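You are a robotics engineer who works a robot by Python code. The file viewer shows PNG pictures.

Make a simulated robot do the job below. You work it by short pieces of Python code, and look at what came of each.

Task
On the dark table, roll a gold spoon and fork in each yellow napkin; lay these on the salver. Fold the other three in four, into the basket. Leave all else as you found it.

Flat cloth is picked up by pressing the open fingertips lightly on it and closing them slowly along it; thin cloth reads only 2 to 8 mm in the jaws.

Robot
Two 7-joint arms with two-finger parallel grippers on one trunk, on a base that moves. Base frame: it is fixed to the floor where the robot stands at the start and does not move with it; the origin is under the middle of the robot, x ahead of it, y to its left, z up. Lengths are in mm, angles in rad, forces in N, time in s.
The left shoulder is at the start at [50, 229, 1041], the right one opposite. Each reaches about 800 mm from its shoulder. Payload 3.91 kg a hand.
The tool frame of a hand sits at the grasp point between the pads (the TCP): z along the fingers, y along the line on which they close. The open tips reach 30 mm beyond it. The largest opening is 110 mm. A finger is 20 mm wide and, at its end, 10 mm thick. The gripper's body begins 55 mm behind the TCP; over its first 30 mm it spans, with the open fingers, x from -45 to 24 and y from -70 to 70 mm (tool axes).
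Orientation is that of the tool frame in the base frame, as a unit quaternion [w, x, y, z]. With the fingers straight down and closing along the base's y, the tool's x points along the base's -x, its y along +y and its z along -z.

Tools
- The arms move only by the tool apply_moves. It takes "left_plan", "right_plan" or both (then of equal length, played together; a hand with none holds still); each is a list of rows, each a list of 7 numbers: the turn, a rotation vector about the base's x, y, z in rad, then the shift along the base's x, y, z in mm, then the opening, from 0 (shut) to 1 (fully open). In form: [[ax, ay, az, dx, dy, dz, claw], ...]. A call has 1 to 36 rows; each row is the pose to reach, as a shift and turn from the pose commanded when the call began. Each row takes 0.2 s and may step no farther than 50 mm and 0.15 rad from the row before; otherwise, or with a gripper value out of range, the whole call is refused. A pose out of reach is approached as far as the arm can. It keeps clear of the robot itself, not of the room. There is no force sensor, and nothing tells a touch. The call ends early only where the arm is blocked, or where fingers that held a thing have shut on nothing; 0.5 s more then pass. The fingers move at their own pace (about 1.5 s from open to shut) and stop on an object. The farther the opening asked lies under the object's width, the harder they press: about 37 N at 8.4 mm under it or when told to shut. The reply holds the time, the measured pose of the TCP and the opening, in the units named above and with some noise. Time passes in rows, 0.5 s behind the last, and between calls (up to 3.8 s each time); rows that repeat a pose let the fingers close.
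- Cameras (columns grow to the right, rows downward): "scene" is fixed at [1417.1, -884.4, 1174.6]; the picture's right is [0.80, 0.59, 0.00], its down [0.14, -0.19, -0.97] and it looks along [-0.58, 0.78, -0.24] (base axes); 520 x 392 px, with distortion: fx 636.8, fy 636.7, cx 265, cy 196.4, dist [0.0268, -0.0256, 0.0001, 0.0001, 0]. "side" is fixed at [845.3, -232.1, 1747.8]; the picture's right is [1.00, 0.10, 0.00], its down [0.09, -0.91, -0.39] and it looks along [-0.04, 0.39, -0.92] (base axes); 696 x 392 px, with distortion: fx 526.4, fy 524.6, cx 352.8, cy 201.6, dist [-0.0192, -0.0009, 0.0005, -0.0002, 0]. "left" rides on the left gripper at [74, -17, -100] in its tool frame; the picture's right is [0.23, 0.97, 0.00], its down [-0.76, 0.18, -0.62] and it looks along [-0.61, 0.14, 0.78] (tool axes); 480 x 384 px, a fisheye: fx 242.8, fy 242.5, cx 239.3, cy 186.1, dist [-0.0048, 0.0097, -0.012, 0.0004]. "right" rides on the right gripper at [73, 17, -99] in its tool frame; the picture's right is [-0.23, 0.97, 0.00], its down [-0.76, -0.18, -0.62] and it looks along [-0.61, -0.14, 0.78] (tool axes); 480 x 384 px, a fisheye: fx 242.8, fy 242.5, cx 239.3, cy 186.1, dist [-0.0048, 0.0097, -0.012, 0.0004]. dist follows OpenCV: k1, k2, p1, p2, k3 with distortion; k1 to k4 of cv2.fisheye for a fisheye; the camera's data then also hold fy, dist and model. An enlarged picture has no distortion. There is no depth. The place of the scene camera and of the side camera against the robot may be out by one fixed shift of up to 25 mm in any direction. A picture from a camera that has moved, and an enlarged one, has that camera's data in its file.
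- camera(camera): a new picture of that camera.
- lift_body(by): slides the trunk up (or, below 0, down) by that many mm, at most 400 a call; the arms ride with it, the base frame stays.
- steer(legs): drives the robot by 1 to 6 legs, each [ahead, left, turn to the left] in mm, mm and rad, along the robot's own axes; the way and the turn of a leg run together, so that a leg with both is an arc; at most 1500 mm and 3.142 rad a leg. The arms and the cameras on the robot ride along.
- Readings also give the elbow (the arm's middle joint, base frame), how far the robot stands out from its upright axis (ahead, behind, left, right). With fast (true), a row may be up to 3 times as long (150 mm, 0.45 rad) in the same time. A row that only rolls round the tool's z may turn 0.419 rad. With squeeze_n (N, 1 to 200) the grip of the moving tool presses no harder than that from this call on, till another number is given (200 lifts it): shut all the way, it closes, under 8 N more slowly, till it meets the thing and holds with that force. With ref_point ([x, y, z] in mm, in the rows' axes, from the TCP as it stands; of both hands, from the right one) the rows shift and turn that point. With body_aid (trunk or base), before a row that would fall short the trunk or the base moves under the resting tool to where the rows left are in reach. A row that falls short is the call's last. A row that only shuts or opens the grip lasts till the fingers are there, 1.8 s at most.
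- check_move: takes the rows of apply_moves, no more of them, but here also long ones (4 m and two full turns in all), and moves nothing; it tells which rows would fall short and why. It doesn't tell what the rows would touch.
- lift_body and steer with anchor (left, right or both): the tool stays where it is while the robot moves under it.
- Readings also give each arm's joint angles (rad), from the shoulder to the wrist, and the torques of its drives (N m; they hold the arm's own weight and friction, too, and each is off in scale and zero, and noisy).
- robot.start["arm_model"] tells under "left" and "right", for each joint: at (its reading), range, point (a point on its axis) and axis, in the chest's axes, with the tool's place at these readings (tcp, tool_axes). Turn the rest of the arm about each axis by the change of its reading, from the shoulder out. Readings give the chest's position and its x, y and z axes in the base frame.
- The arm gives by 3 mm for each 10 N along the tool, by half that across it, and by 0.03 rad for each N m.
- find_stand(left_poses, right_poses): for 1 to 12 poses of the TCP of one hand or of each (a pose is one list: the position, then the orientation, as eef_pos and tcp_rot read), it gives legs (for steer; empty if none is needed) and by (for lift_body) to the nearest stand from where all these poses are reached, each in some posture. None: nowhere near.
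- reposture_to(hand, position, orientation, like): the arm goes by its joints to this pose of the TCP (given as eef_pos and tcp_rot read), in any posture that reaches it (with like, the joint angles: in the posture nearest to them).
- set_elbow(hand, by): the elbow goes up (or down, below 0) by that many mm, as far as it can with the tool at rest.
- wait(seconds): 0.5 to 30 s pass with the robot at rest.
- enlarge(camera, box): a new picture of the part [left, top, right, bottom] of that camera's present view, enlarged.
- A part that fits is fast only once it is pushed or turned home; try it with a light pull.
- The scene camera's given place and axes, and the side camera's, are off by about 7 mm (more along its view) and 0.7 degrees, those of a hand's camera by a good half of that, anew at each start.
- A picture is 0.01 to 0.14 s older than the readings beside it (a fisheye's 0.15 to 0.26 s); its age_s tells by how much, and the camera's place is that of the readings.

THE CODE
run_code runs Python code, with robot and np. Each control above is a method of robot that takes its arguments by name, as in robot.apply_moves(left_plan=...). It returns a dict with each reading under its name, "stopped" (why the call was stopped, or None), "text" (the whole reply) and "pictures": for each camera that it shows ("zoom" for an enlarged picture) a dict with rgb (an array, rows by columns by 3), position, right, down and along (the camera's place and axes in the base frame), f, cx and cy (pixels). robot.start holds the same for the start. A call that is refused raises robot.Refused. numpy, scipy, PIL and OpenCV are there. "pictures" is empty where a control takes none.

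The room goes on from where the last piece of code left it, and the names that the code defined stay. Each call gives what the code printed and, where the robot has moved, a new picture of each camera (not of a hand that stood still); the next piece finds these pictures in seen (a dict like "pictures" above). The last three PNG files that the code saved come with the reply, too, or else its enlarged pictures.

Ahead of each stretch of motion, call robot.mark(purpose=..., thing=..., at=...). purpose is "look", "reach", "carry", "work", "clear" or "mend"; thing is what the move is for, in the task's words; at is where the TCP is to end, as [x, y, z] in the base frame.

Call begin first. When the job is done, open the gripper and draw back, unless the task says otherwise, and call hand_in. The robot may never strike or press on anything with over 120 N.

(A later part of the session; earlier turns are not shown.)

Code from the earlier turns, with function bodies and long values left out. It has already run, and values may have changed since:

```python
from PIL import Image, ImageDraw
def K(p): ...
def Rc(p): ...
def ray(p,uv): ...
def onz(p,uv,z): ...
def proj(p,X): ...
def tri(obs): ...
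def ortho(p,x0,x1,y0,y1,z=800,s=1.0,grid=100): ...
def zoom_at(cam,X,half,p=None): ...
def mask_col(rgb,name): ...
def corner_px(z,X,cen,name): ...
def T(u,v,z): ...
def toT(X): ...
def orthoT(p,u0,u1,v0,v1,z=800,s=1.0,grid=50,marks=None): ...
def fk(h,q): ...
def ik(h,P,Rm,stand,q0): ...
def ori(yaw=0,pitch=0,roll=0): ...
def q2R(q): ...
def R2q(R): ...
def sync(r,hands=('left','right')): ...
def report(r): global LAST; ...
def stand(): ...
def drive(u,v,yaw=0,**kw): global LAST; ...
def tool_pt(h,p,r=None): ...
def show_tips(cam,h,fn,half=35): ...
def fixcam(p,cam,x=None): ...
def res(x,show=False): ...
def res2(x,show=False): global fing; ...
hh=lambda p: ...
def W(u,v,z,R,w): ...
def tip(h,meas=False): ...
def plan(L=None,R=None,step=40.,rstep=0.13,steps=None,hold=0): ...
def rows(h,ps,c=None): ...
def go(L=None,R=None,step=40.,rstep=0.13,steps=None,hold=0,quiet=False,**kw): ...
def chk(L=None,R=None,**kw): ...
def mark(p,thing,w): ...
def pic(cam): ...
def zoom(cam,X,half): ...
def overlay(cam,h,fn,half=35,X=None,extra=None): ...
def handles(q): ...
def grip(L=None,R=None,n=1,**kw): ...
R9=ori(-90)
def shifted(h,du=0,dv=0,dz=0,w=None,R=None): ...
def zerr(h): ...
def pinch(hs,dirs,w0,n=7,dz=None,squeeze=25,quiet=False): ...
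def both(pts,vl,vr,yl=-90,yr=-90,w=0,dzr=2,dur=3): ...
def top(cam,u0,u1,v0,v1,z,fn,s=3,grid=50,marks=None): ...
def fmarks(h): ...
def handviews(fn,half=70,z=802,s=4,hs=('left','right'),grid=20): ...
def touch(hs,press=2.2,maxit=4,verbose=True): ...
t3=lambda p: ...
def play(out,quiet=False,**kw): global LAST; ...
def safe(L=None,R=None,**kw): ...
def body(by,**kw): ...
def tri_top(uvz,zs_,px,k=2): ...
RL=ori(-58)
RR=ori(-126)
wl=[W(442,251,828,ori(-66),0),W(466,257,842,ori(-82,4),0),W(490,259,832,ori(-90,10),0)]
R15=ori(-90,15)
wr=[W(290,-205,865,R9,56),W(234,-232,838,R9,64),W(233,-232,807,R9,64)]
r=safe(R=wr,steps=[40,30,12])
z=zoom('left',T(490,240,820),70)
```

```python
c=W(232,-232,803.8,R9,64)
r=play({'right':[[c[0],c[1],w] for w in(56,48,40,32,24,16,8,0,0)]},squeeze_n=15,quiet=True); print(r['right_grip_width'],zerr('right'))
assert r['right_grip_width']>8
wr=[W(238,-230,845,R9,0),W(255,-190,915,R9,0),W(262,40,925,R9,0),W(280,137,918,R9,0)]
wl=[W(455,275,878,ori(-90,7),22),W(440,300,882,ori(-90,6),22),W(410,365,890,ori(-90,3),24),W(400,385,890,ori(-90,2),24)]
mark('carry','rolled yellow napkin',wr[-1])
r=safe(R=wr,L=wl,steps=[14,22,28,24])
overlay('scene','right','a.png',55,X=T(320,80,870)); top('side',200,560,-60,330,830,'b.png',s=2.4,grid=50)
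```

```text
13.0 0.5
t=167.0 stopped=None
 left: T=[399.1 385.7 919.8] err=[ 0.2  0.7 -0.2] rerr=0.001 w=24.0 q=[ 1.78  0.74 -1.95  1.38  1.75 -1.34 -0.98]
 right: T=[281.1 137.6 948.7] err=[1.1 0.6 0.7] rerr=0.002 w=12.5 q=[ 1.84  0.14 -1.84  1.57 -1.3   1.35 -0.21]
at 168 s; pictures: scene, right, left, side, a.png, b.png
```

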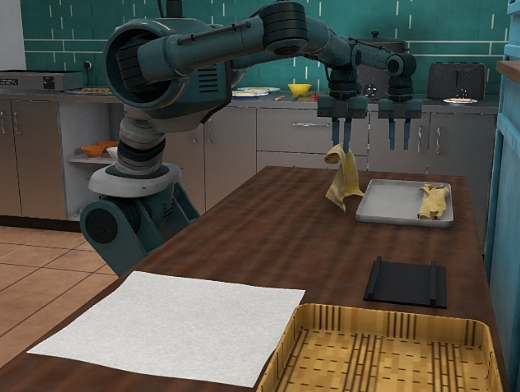

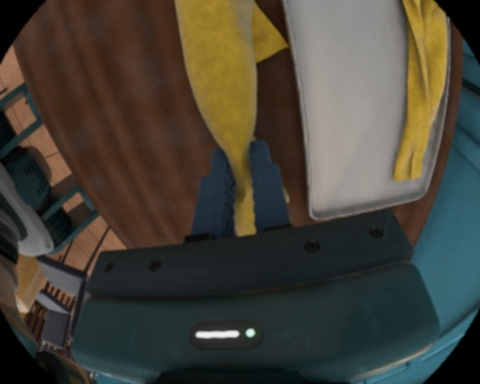

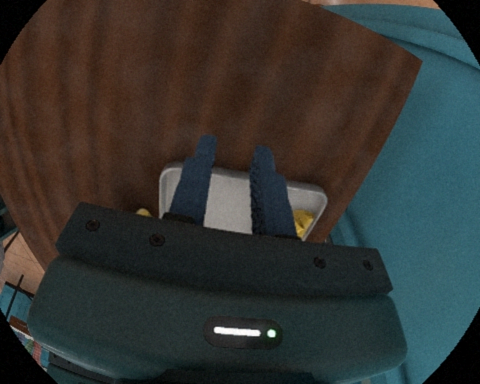

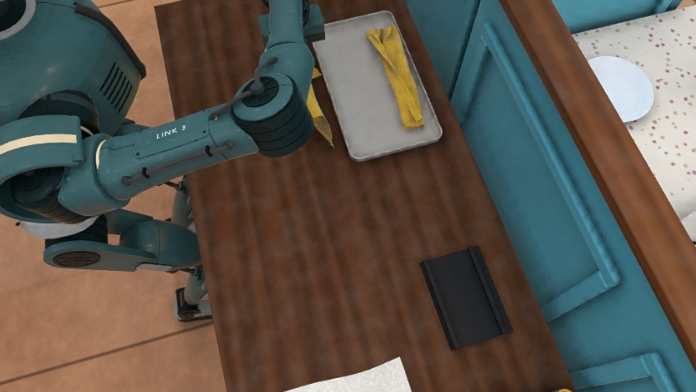

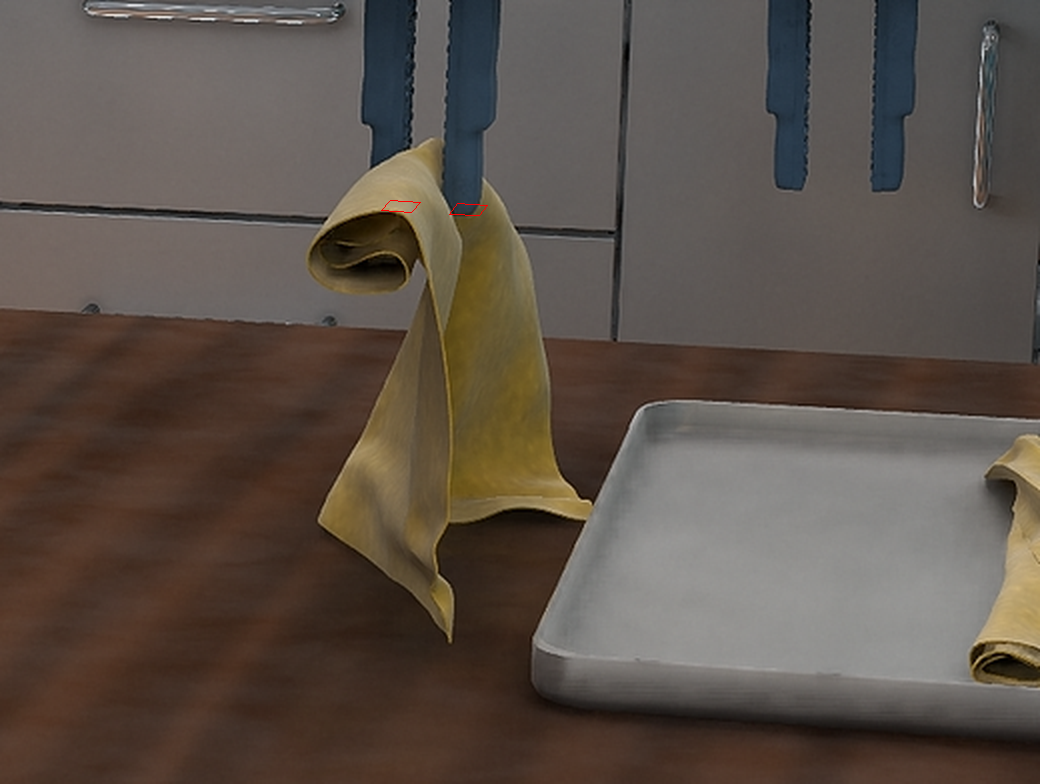

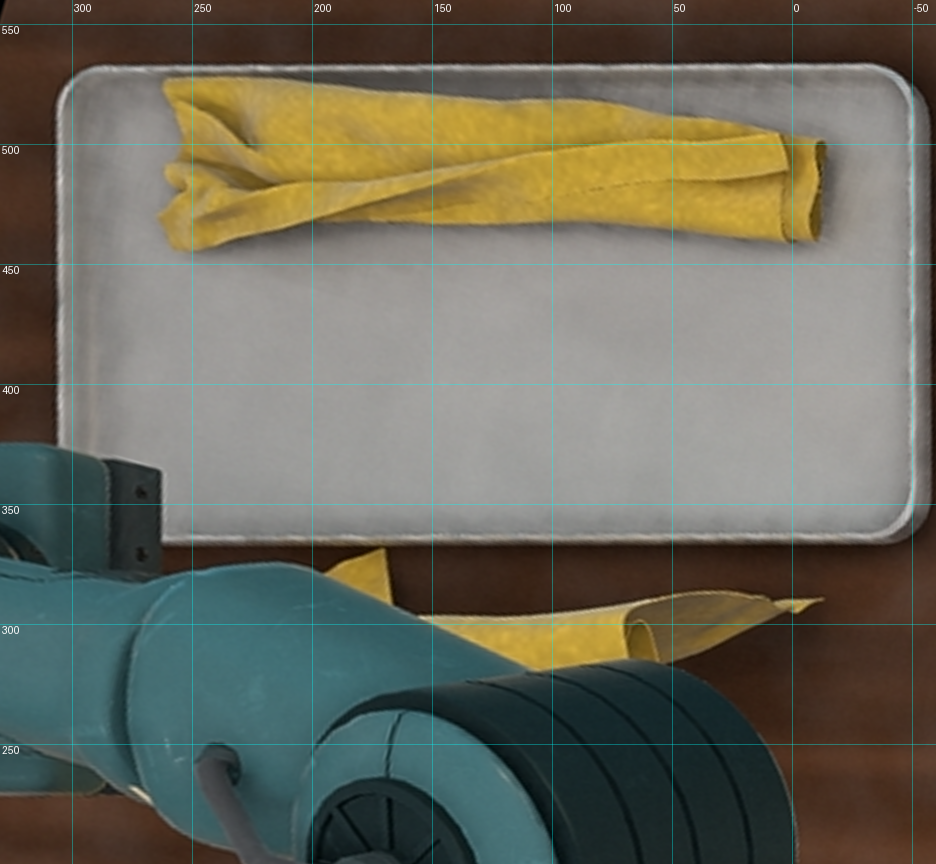

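```python
wr=[W(360,138,910,ori(-90,3),0),W(415,138,878,ori(-90,6),0),W(443,138,842,ori(-90,7),0),W(449,138,818,ori(-90,7),0)]
mark('carry','rolled yellow napkin',wr[-1])
r=safe(R=wr,steps=[20,16,14,10])
overlay('scene','right','a.png',48,X=T(420,80,830)); top('side',300,560,-60,330,812,'b.png',s=2.6,grid=50); overlay('right','right','c.png',170)
```

```text
t=171.0 stopped=None
 left: T=[399.3 385.6 919.9] err=[ 0.3  0.6 -0.1] rerr=0.001 w=24.0 q=[ 1.78  0.74 -1.95  1.38  1.75 -1.34 -0.98]
 right: T=[446.6 137.9 848.2] err=[ 1.3 -0.1  0.4] rerr=0.004 w=12.5 q=[ 1.53 -0.14 -1.91  0.67 -1.42  1.25 -0.76]
at 171 s; pictures: scene, right, side, a.png, b.png, c.png
```

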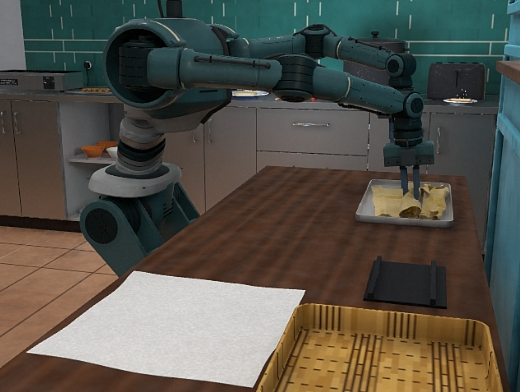

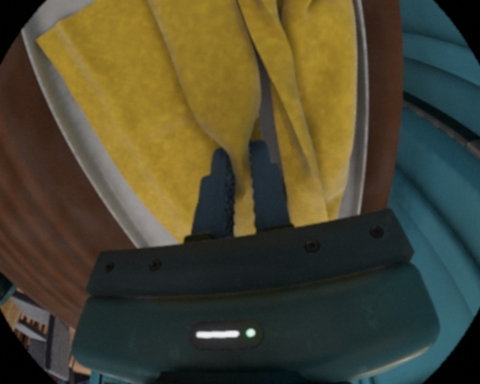

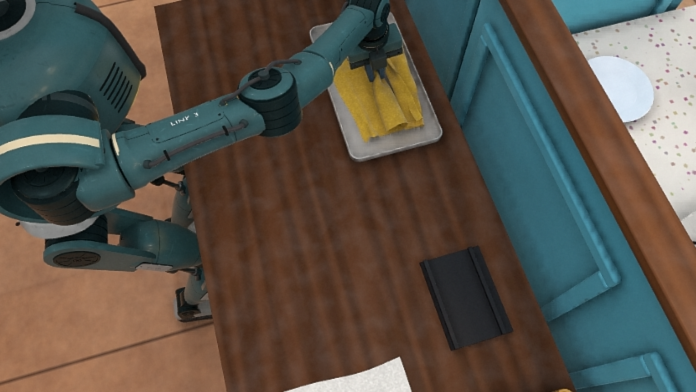

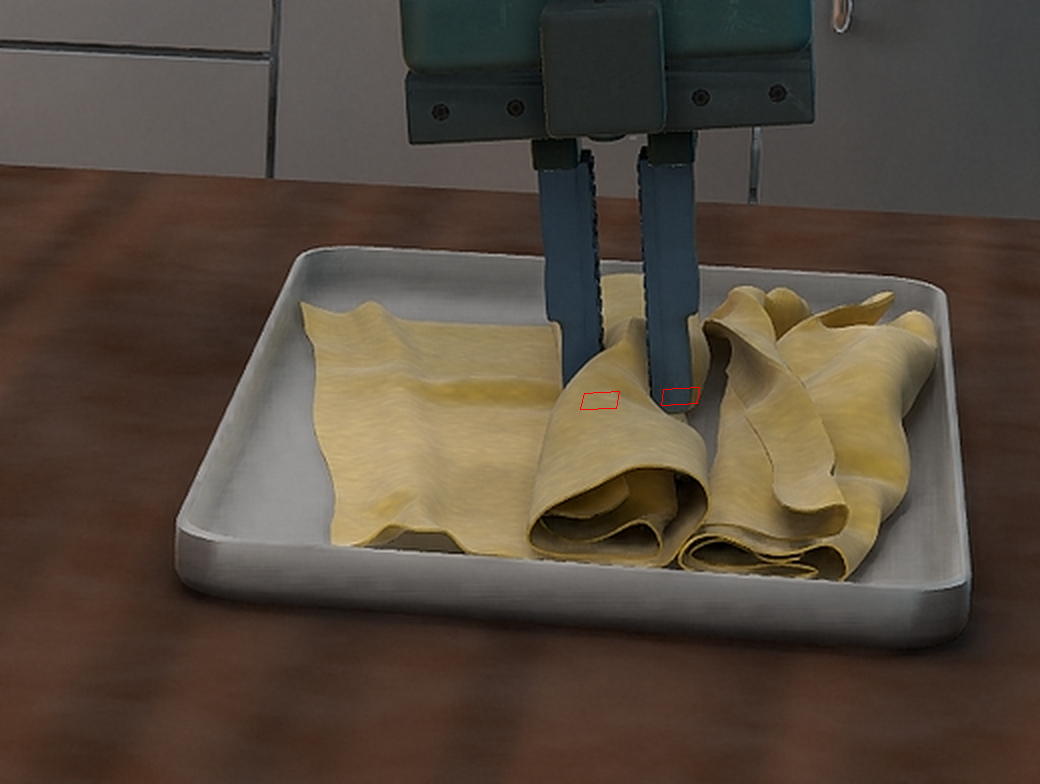

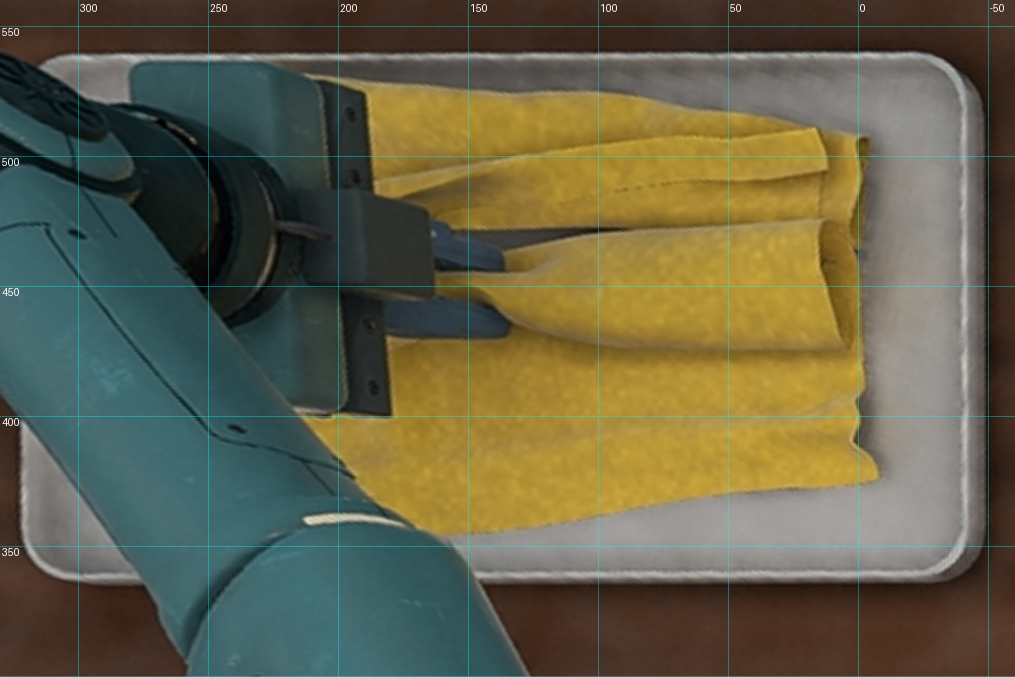

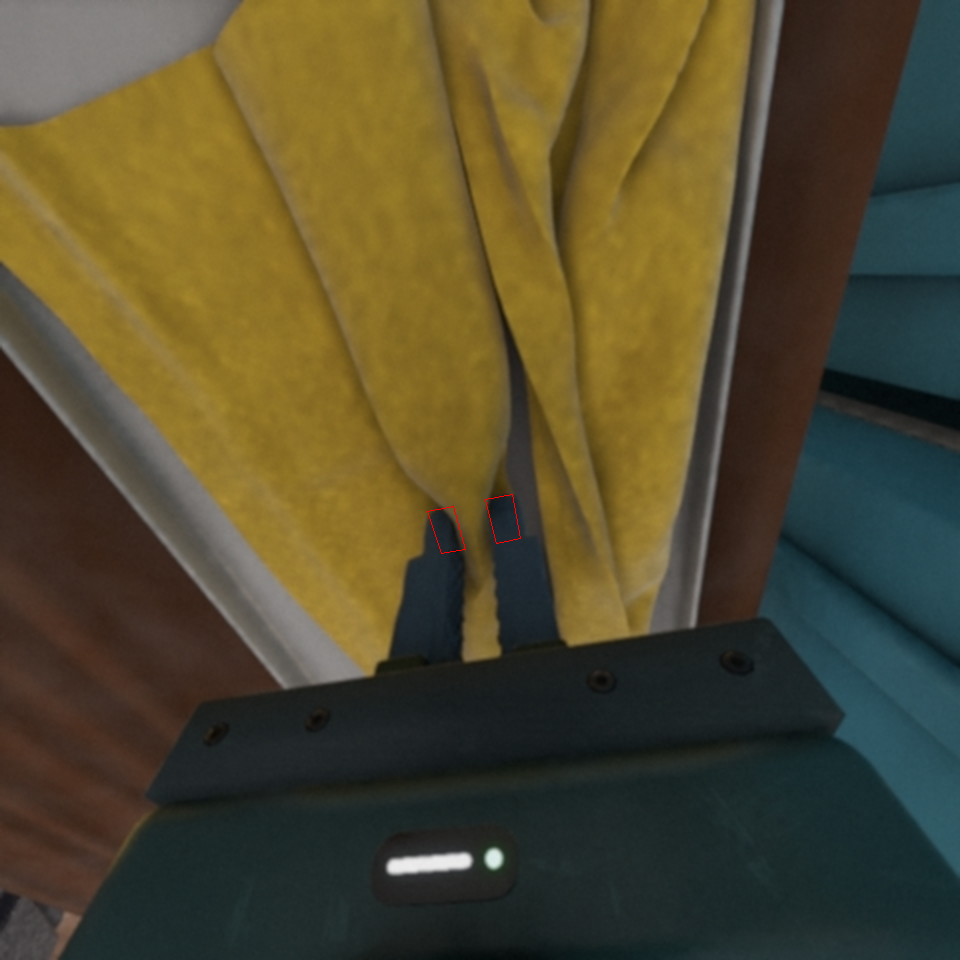

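```python
safe(R=[W(448,138,814.5,ori(-90,7),0)],step=6,quiet=True); print(zerr('right'))
mark('clear','rolled yellow napkin',shifted('right',0,0,40))
safe(R=[W(444,138,816,ori(-90,5),30)],steps=[10],hold=1,quiet=True)
wr=[W(441,136,866,ori(-90,4),32),W(405,45,860,R9,27),W(396,22,826,R9,26)]
wl=[W(392,360,885,ori(-90,2),24),W(376,275,860,R9,26),W(372,252,826,R9,26)]
mark('reach','yellow napkin',wr[-1])
r=safe(L=wl,R=wr,steps=[18,35,20])
handviews('c.png',z=808,half=70,s=4); overlay('scene','right','a.png',48,X=T(420,80,830))
```

```text
1.4236154507603942
t=174.7 stopped=None
 left: T=[371.3 252.6 855.7] err=[-0.7  0.6 -0.3] rerr=0.005 w=24.0 q=[ 1.68  0.48 -1.99  1.44  1.72 -1.23 -0.65]
 right: T=[396.4  22.3 856. ] err=[0.4 0.3 0. ] rerr=0.005 w=27.0 q=[ 1.64  0.29 -1.94  1.23 -1.39  1.26 -0.67]
at 175 s; pictures: scene, right, left, side, c.png, a.png
```

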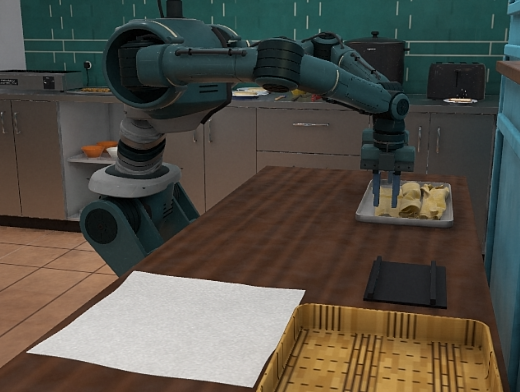

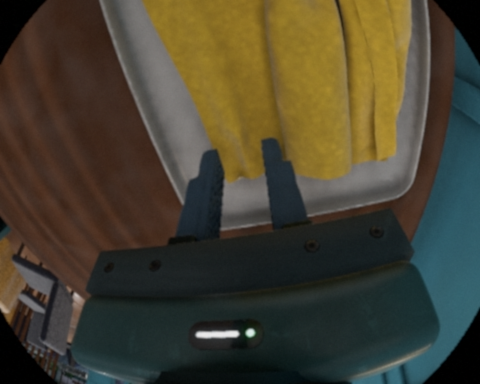

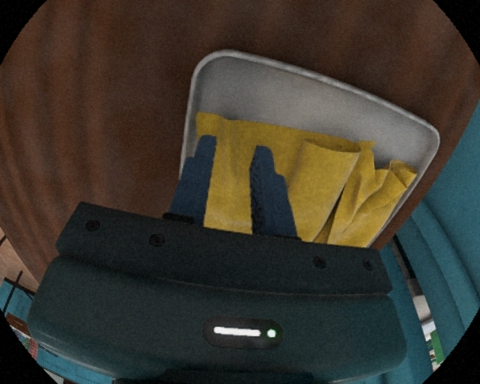

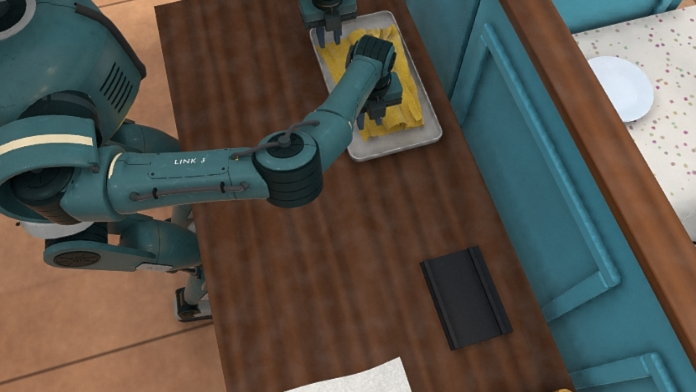

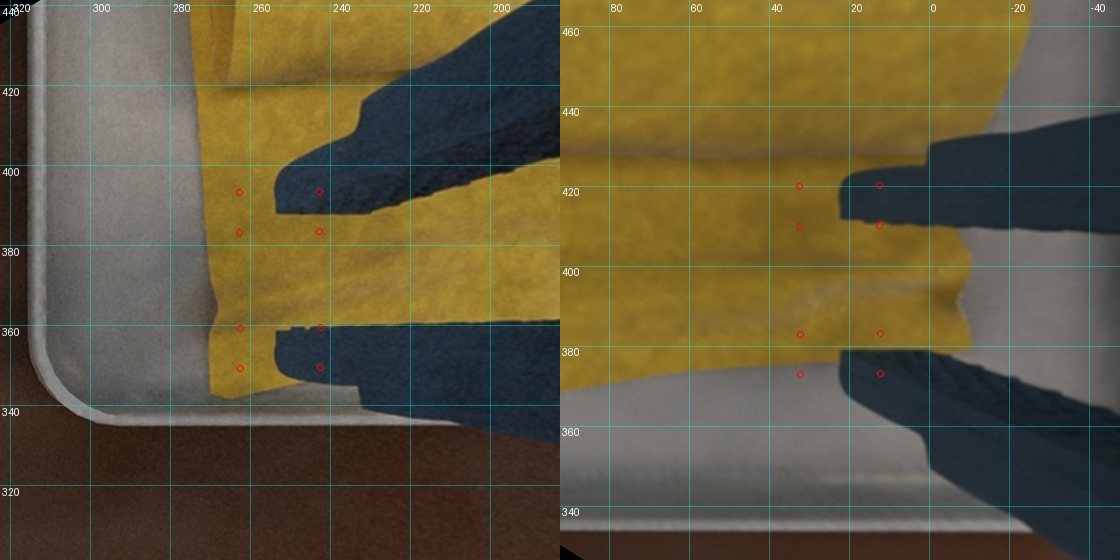

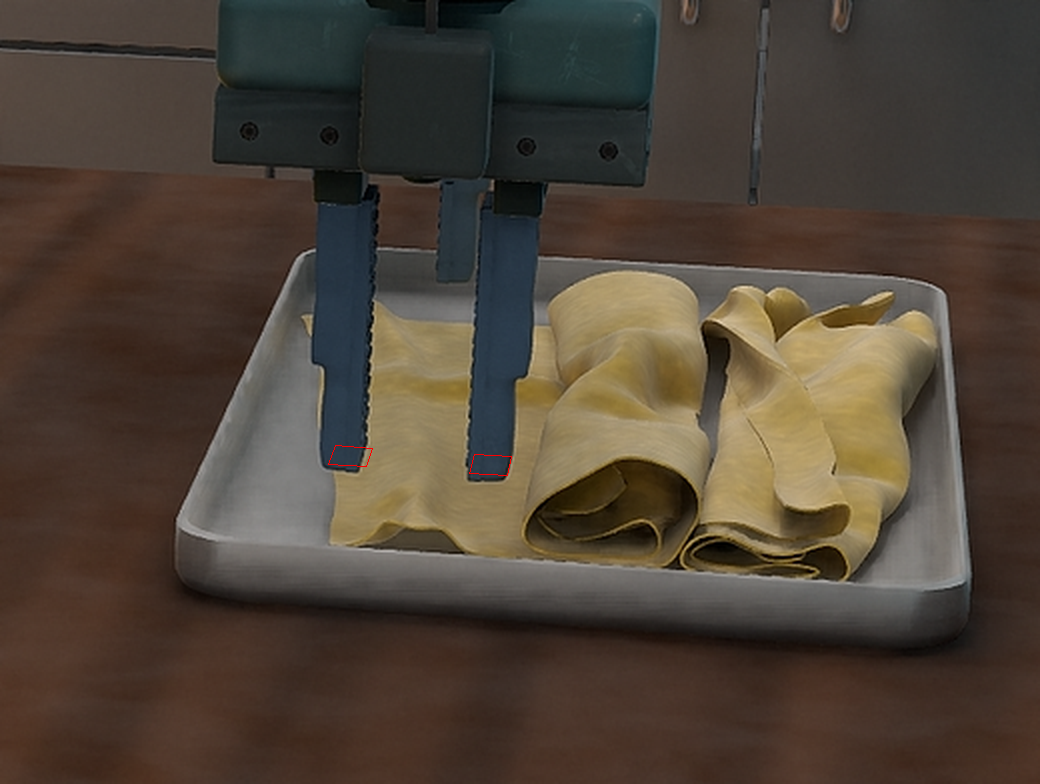

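```python
go(L=[W(370,250,805.5,R9,27)],R=[W(395.5,20,808,R9,27)],step=10,quiet=True)
touch(['left','right'])
mark('work','yellow napkin',W(450,20,826,R9,0))
r=pinch(['left','right'],{'left':(.6,0),'right':(.6,0)},27,n=5)
assert min(r['left_grip_width'],r['right_grip_width'])>1.5
wl=[W(388,250,832,R9,0),W(422,250,853,R9,0),W(452,250,838,ori(-90,4),0)]
wr=[W(409,20,828,R9,0),W(427,20,841,R9,0),W(446,20,835,ori(-90,4),0)]
r=safe(L=wl,R=wr,step=11)
overlay('scene','right','a.png',42,X=T(450,80,825)); handviews('c.png',z=826,half=70,s=4)
```

```text
zerr {'left': 2.0, 'right': 2.0} {'left': 807.5, 'right': 810.0}
t=178.0 stopped=None
 left: T=[377.2 250.  837.4] err=[ 0.3 -0.   1.9] rerr=0.006 w=1.9 q=[ 1.63  0.45 -1.98  1.39  1.7  -1.2  -0.67]
 right: T=[403.6  20.1 840.1] err=[1.2 0.1 2.1] rerr=0.005 w=1.9 q=[ 1.6   0.27 -1.95  1.18 -1.4   1.24 -0.7 ]
t=180.5 stopped=None
 left: T=[450.  250.7 867.5] err=[ 0.1  0.7 -0.4] rerr=0.002 w=1.9 q=[ 1.63  0.32 -1.93  1.05  1.74 -1.25 -0.87]
 right: T=[445.   19.9 864.9] err=[ 1.  -0.1 -0. ] rerr=0.005 w=1.9 q=[ 1.61  0.22 -1.92  1.01 -1.4   1.26 -0.8 ]
at 181 s; pictures: scene, right, left, side, a.png, c.png
```

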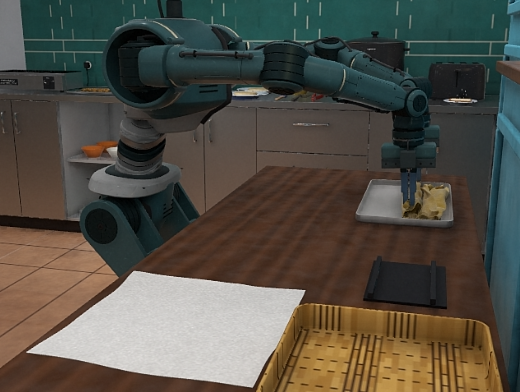

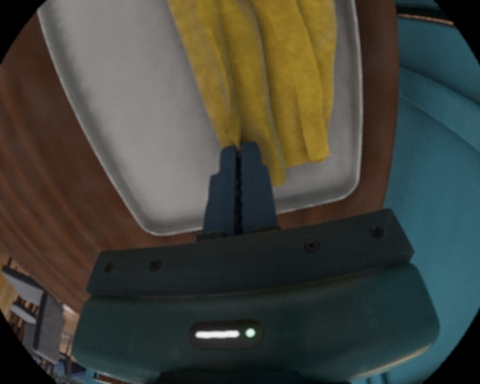

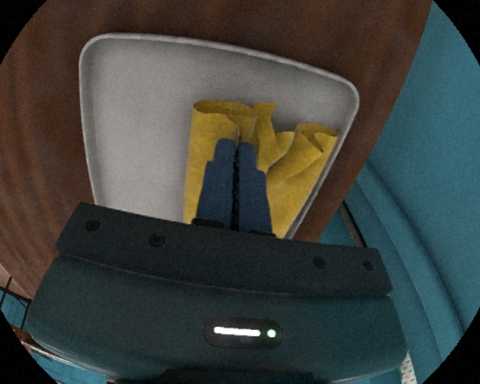

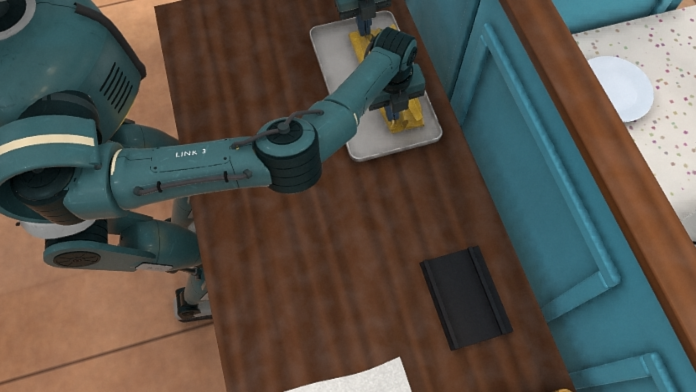

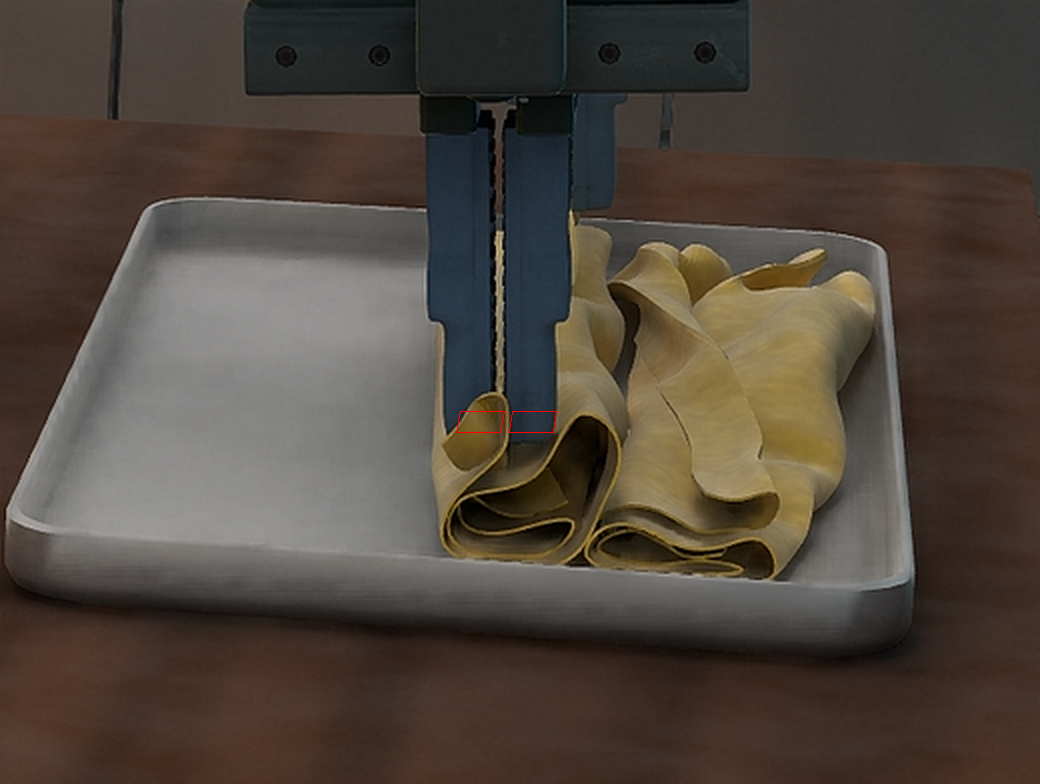

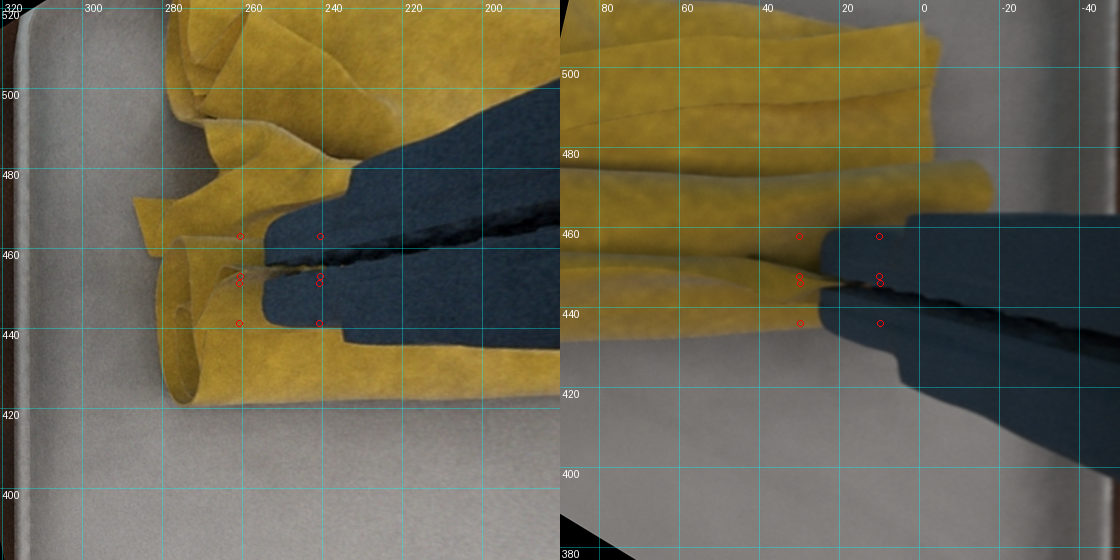

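```python
safe(L=[W(459,250,822,ori(-90,8),0)],R=[W(459,20,821,ori(-90,8),0)],step=7,quiet=True)
print(zerr('left'),zerr('right'))
mark('clear','rolled yellow napkin',shifted('right',0,0,40))
r=safe(L=[W(460,250,825,R15,15),W(466,250,843,R15,16),W(455,262,880,ori(-90,8),18)],R=[W(460,20,825,R15,15),W(466,20,845,R15,16),W(380,-130,900,ori(-90,4),24)],steps=[6,12,38])
overlay('scene','left','a.png',42,X=T(470,100,825)); top('side',330,560,-60,330,822,'b.png',s=3,grid=25)
z=zoom('left',T(475,240,820),80); Image.fromarray(z['rgb']).resize((960,960),Image.LANCZOS).save('c.png')
```

```text
0.09195793775279526 0.4919579377528862
t=184.6 stopped=None
 left: T=[451.1 262.8 910. ] err=[0.3 0.8 0.3] rerr=0.002 w=16.8 q=[ 1.72  0.4  -1.93  1.17  1.73 -1.25 -0.83]
 right: T=[ 379.  -130.9  930.5] err=[ 1.1 -0.9  0.6] rerr=0.005 w=22.9 q=[ 1.84  0.74 -1.97  1.54 -1.41  1.31 -0.82]
at 185 s; pictures: scene, right, left, side, a.png, b.png, c.png
```

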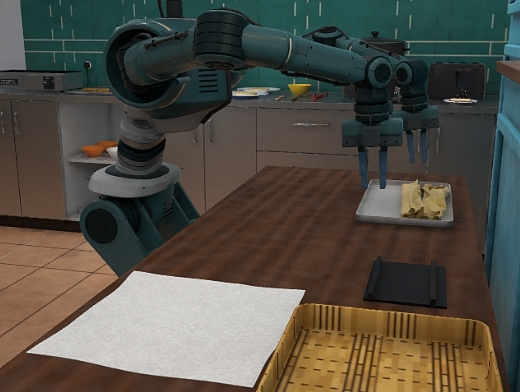

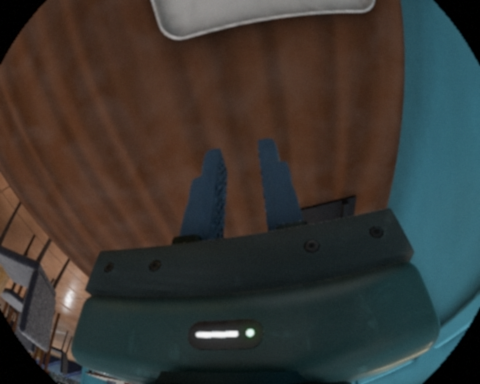

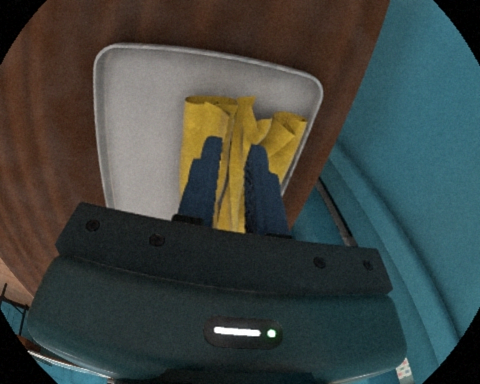

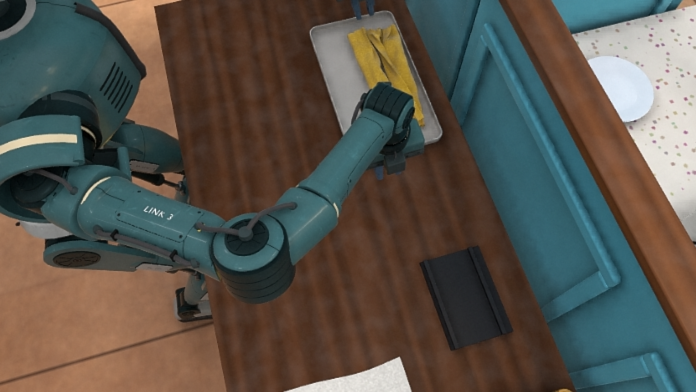

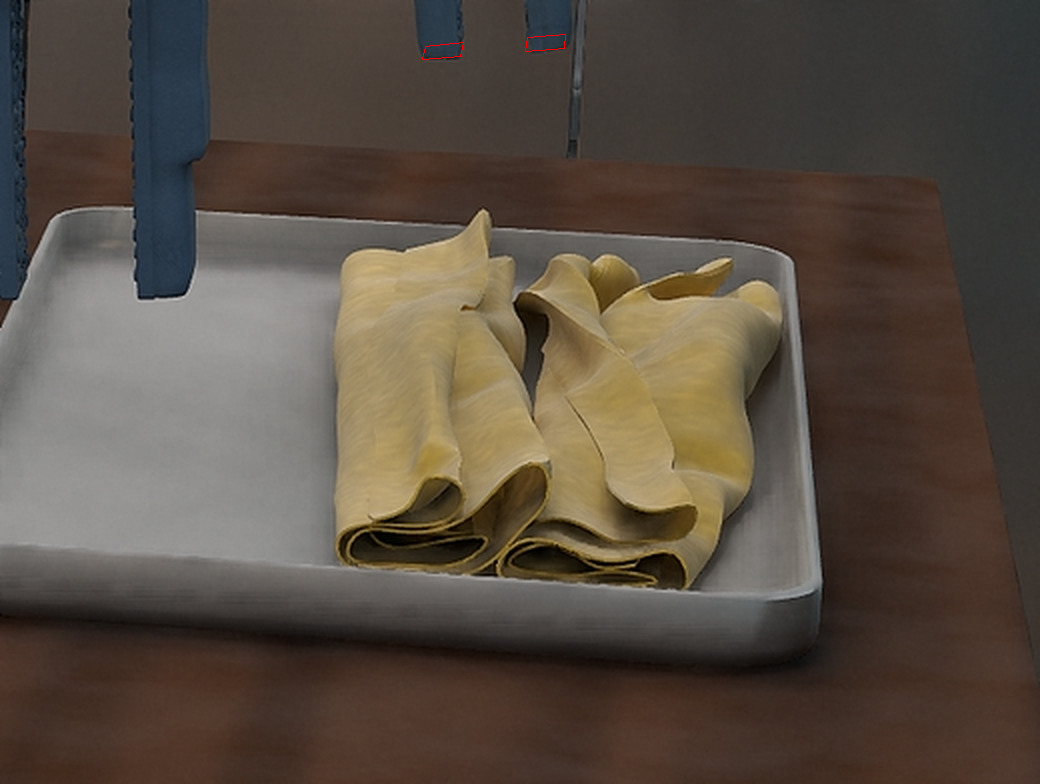

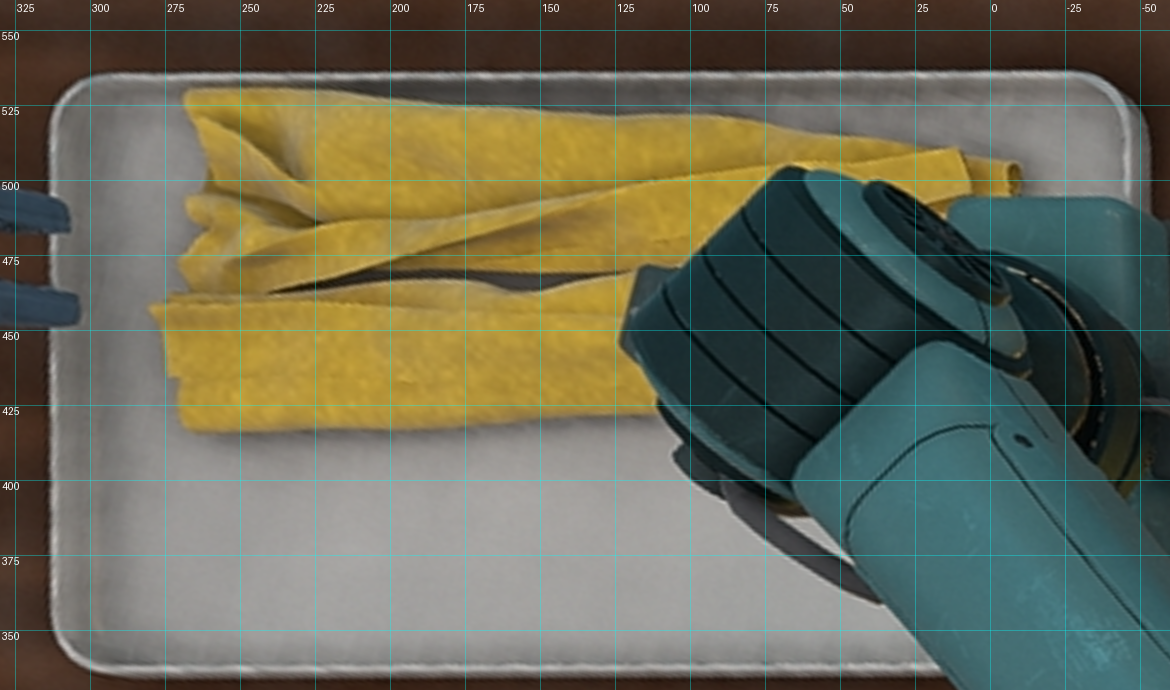

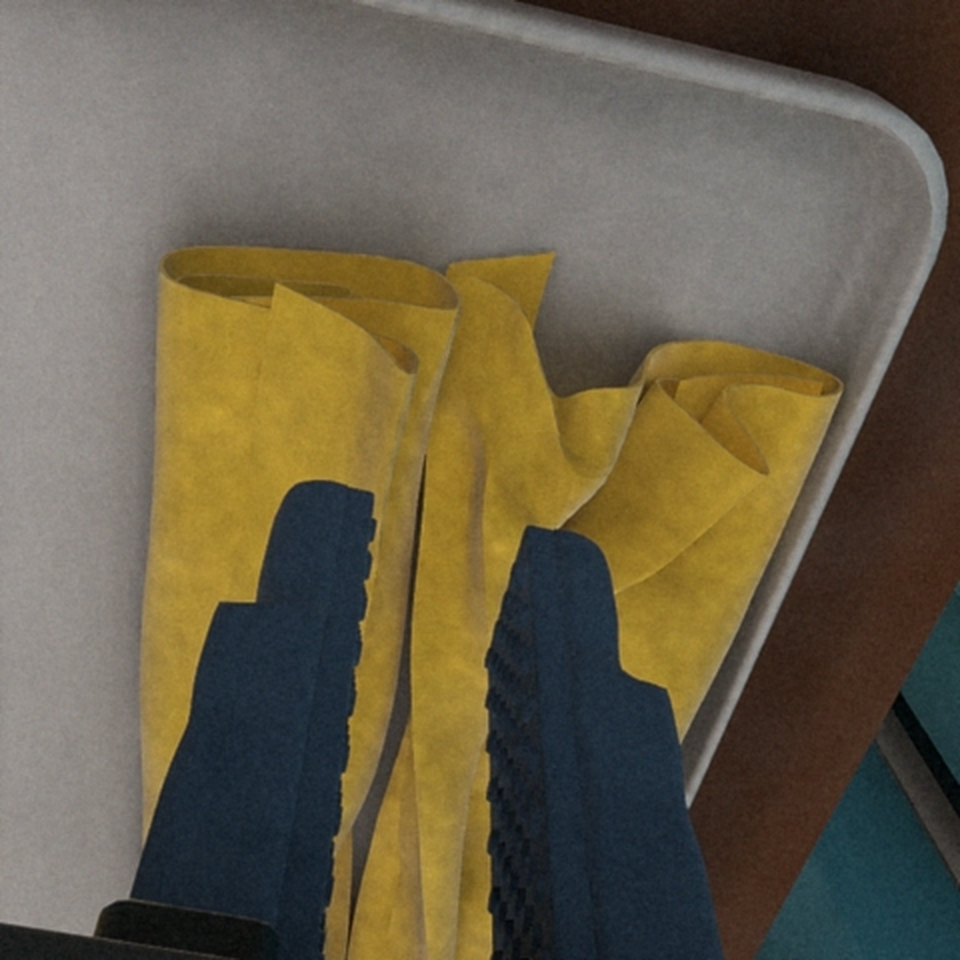

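```python
zs_=zoom('scene',T(485,220,825),22); zt=zoom('side',T(485,220,825),32)
Image.fromarray(zs_['rgb']).resize((1040,784),Image.LANCZOS).save('a.png')
Image.fromarray(zt['rgb']).resize((1392,784),Image.LANCZOS).save('b.png')
```

```text
at 185 s; pictures: a.png, b.png
```

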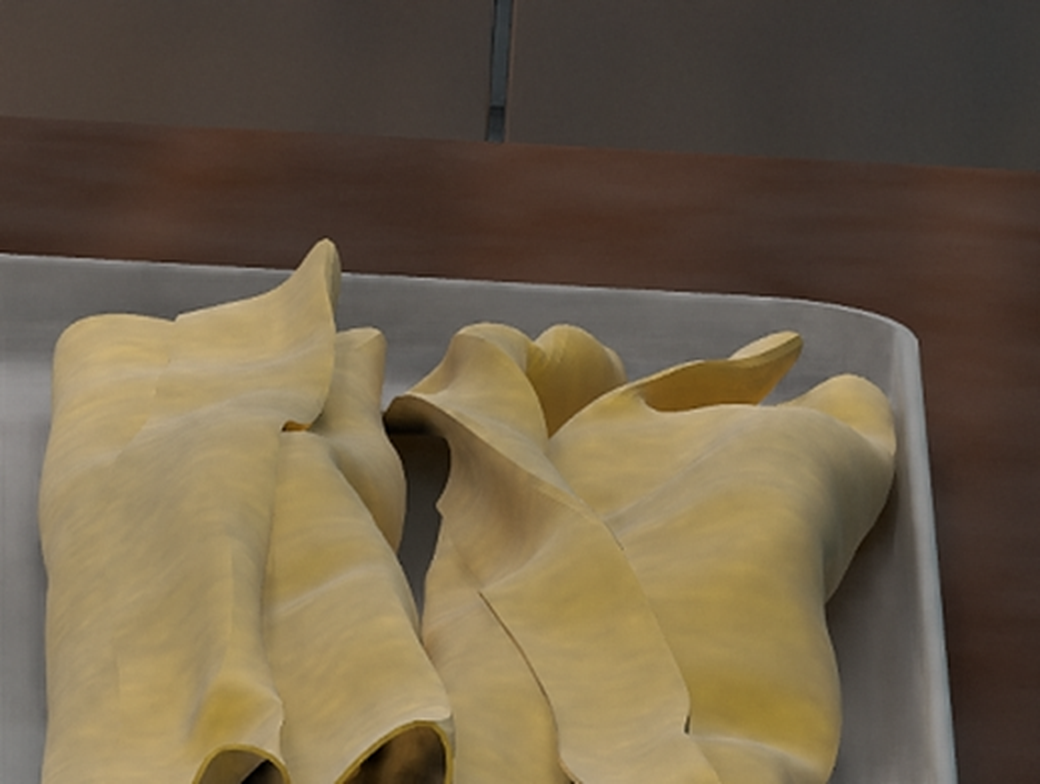

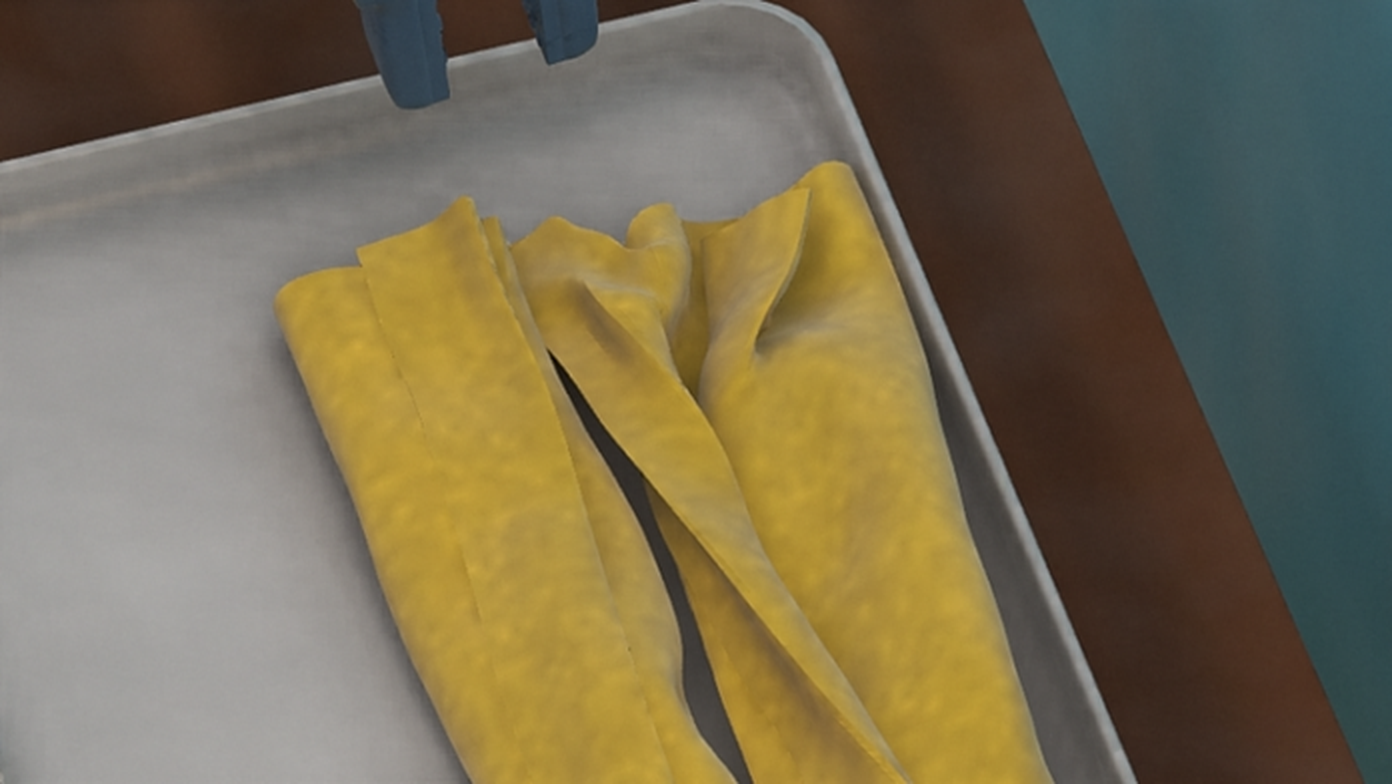

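```python
Rt=ori(-90,6)
mark('mend','rolled yellow napkin',W(497,250,820,Rt,0))
safe(L=[W(480,252,850,Rt,22),W(482,250,818,Rt,22)],steps=[25,10],quiet=True); print(zerr('left'))
r=pinch(['left'],{'left':(.5,0)},22,n=4)
safe(L=[W(497,250,826,Rt,0),W(506,250,818,ori(-90,10),0)],step=7,quiet=True); print(zerr('left'))
overlay('scene','left','a.png',30,X=T(490,220,825))
mark('clear','rolled yellow napkin',shifted('left',0,0,50))
safe(L=[W(507,250,822,ori(-90,10),13),W(509,252,845,ori(-90,10),14),W(440,290,900,ori(-90,5),20)],steps=[6,12,35])
top('side',330,560,-60,330,822,'b.png',s=3,grid=25); z=zoom('scene',T(470,130,825),38); Image.fromarray(z['rgb']).resize((1040,784),Image.LANCZOS).save('c.png')
```

```text
-0.035656861048209976
t=187.7 stopped=None
 left: T=[483.8 250.2 848.4] err=[0.5 0.2 0.6] rerr=0.004 w=1.9 q=[ 1.55  0.22 -1.9   0.8   1.73 -1.23 -1.  ]
 right: T=[ 379.2 -129.9  930. ] err=[1.3 0.1 0.1] rerr=0.007 w=22.9 q=[ 1.84  0.74 -1.97  1.54 -1.41  1.31 -0.82]
0.4557674096337223
t=191.1 stopped=None
 left: T=[437.6 290.5 929.8] err=[ 0.2  0.5 -0.1] rerr=0.003 w=19.7 q=[ 1.77  0.47 -1.94  1.22  1.78 -1.31 -0.87]
 right: T=[ 379.3 -130.   929.8] err=[ 1.4 -0.  -0.1] rerr=0.006 w=22.9 q=[ 1.84  0.74 -1.97  1.54 -1.41  1.31 -0.82]
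at 191 s; pictures: scene, left, side, a.png, b.png, c.png
```

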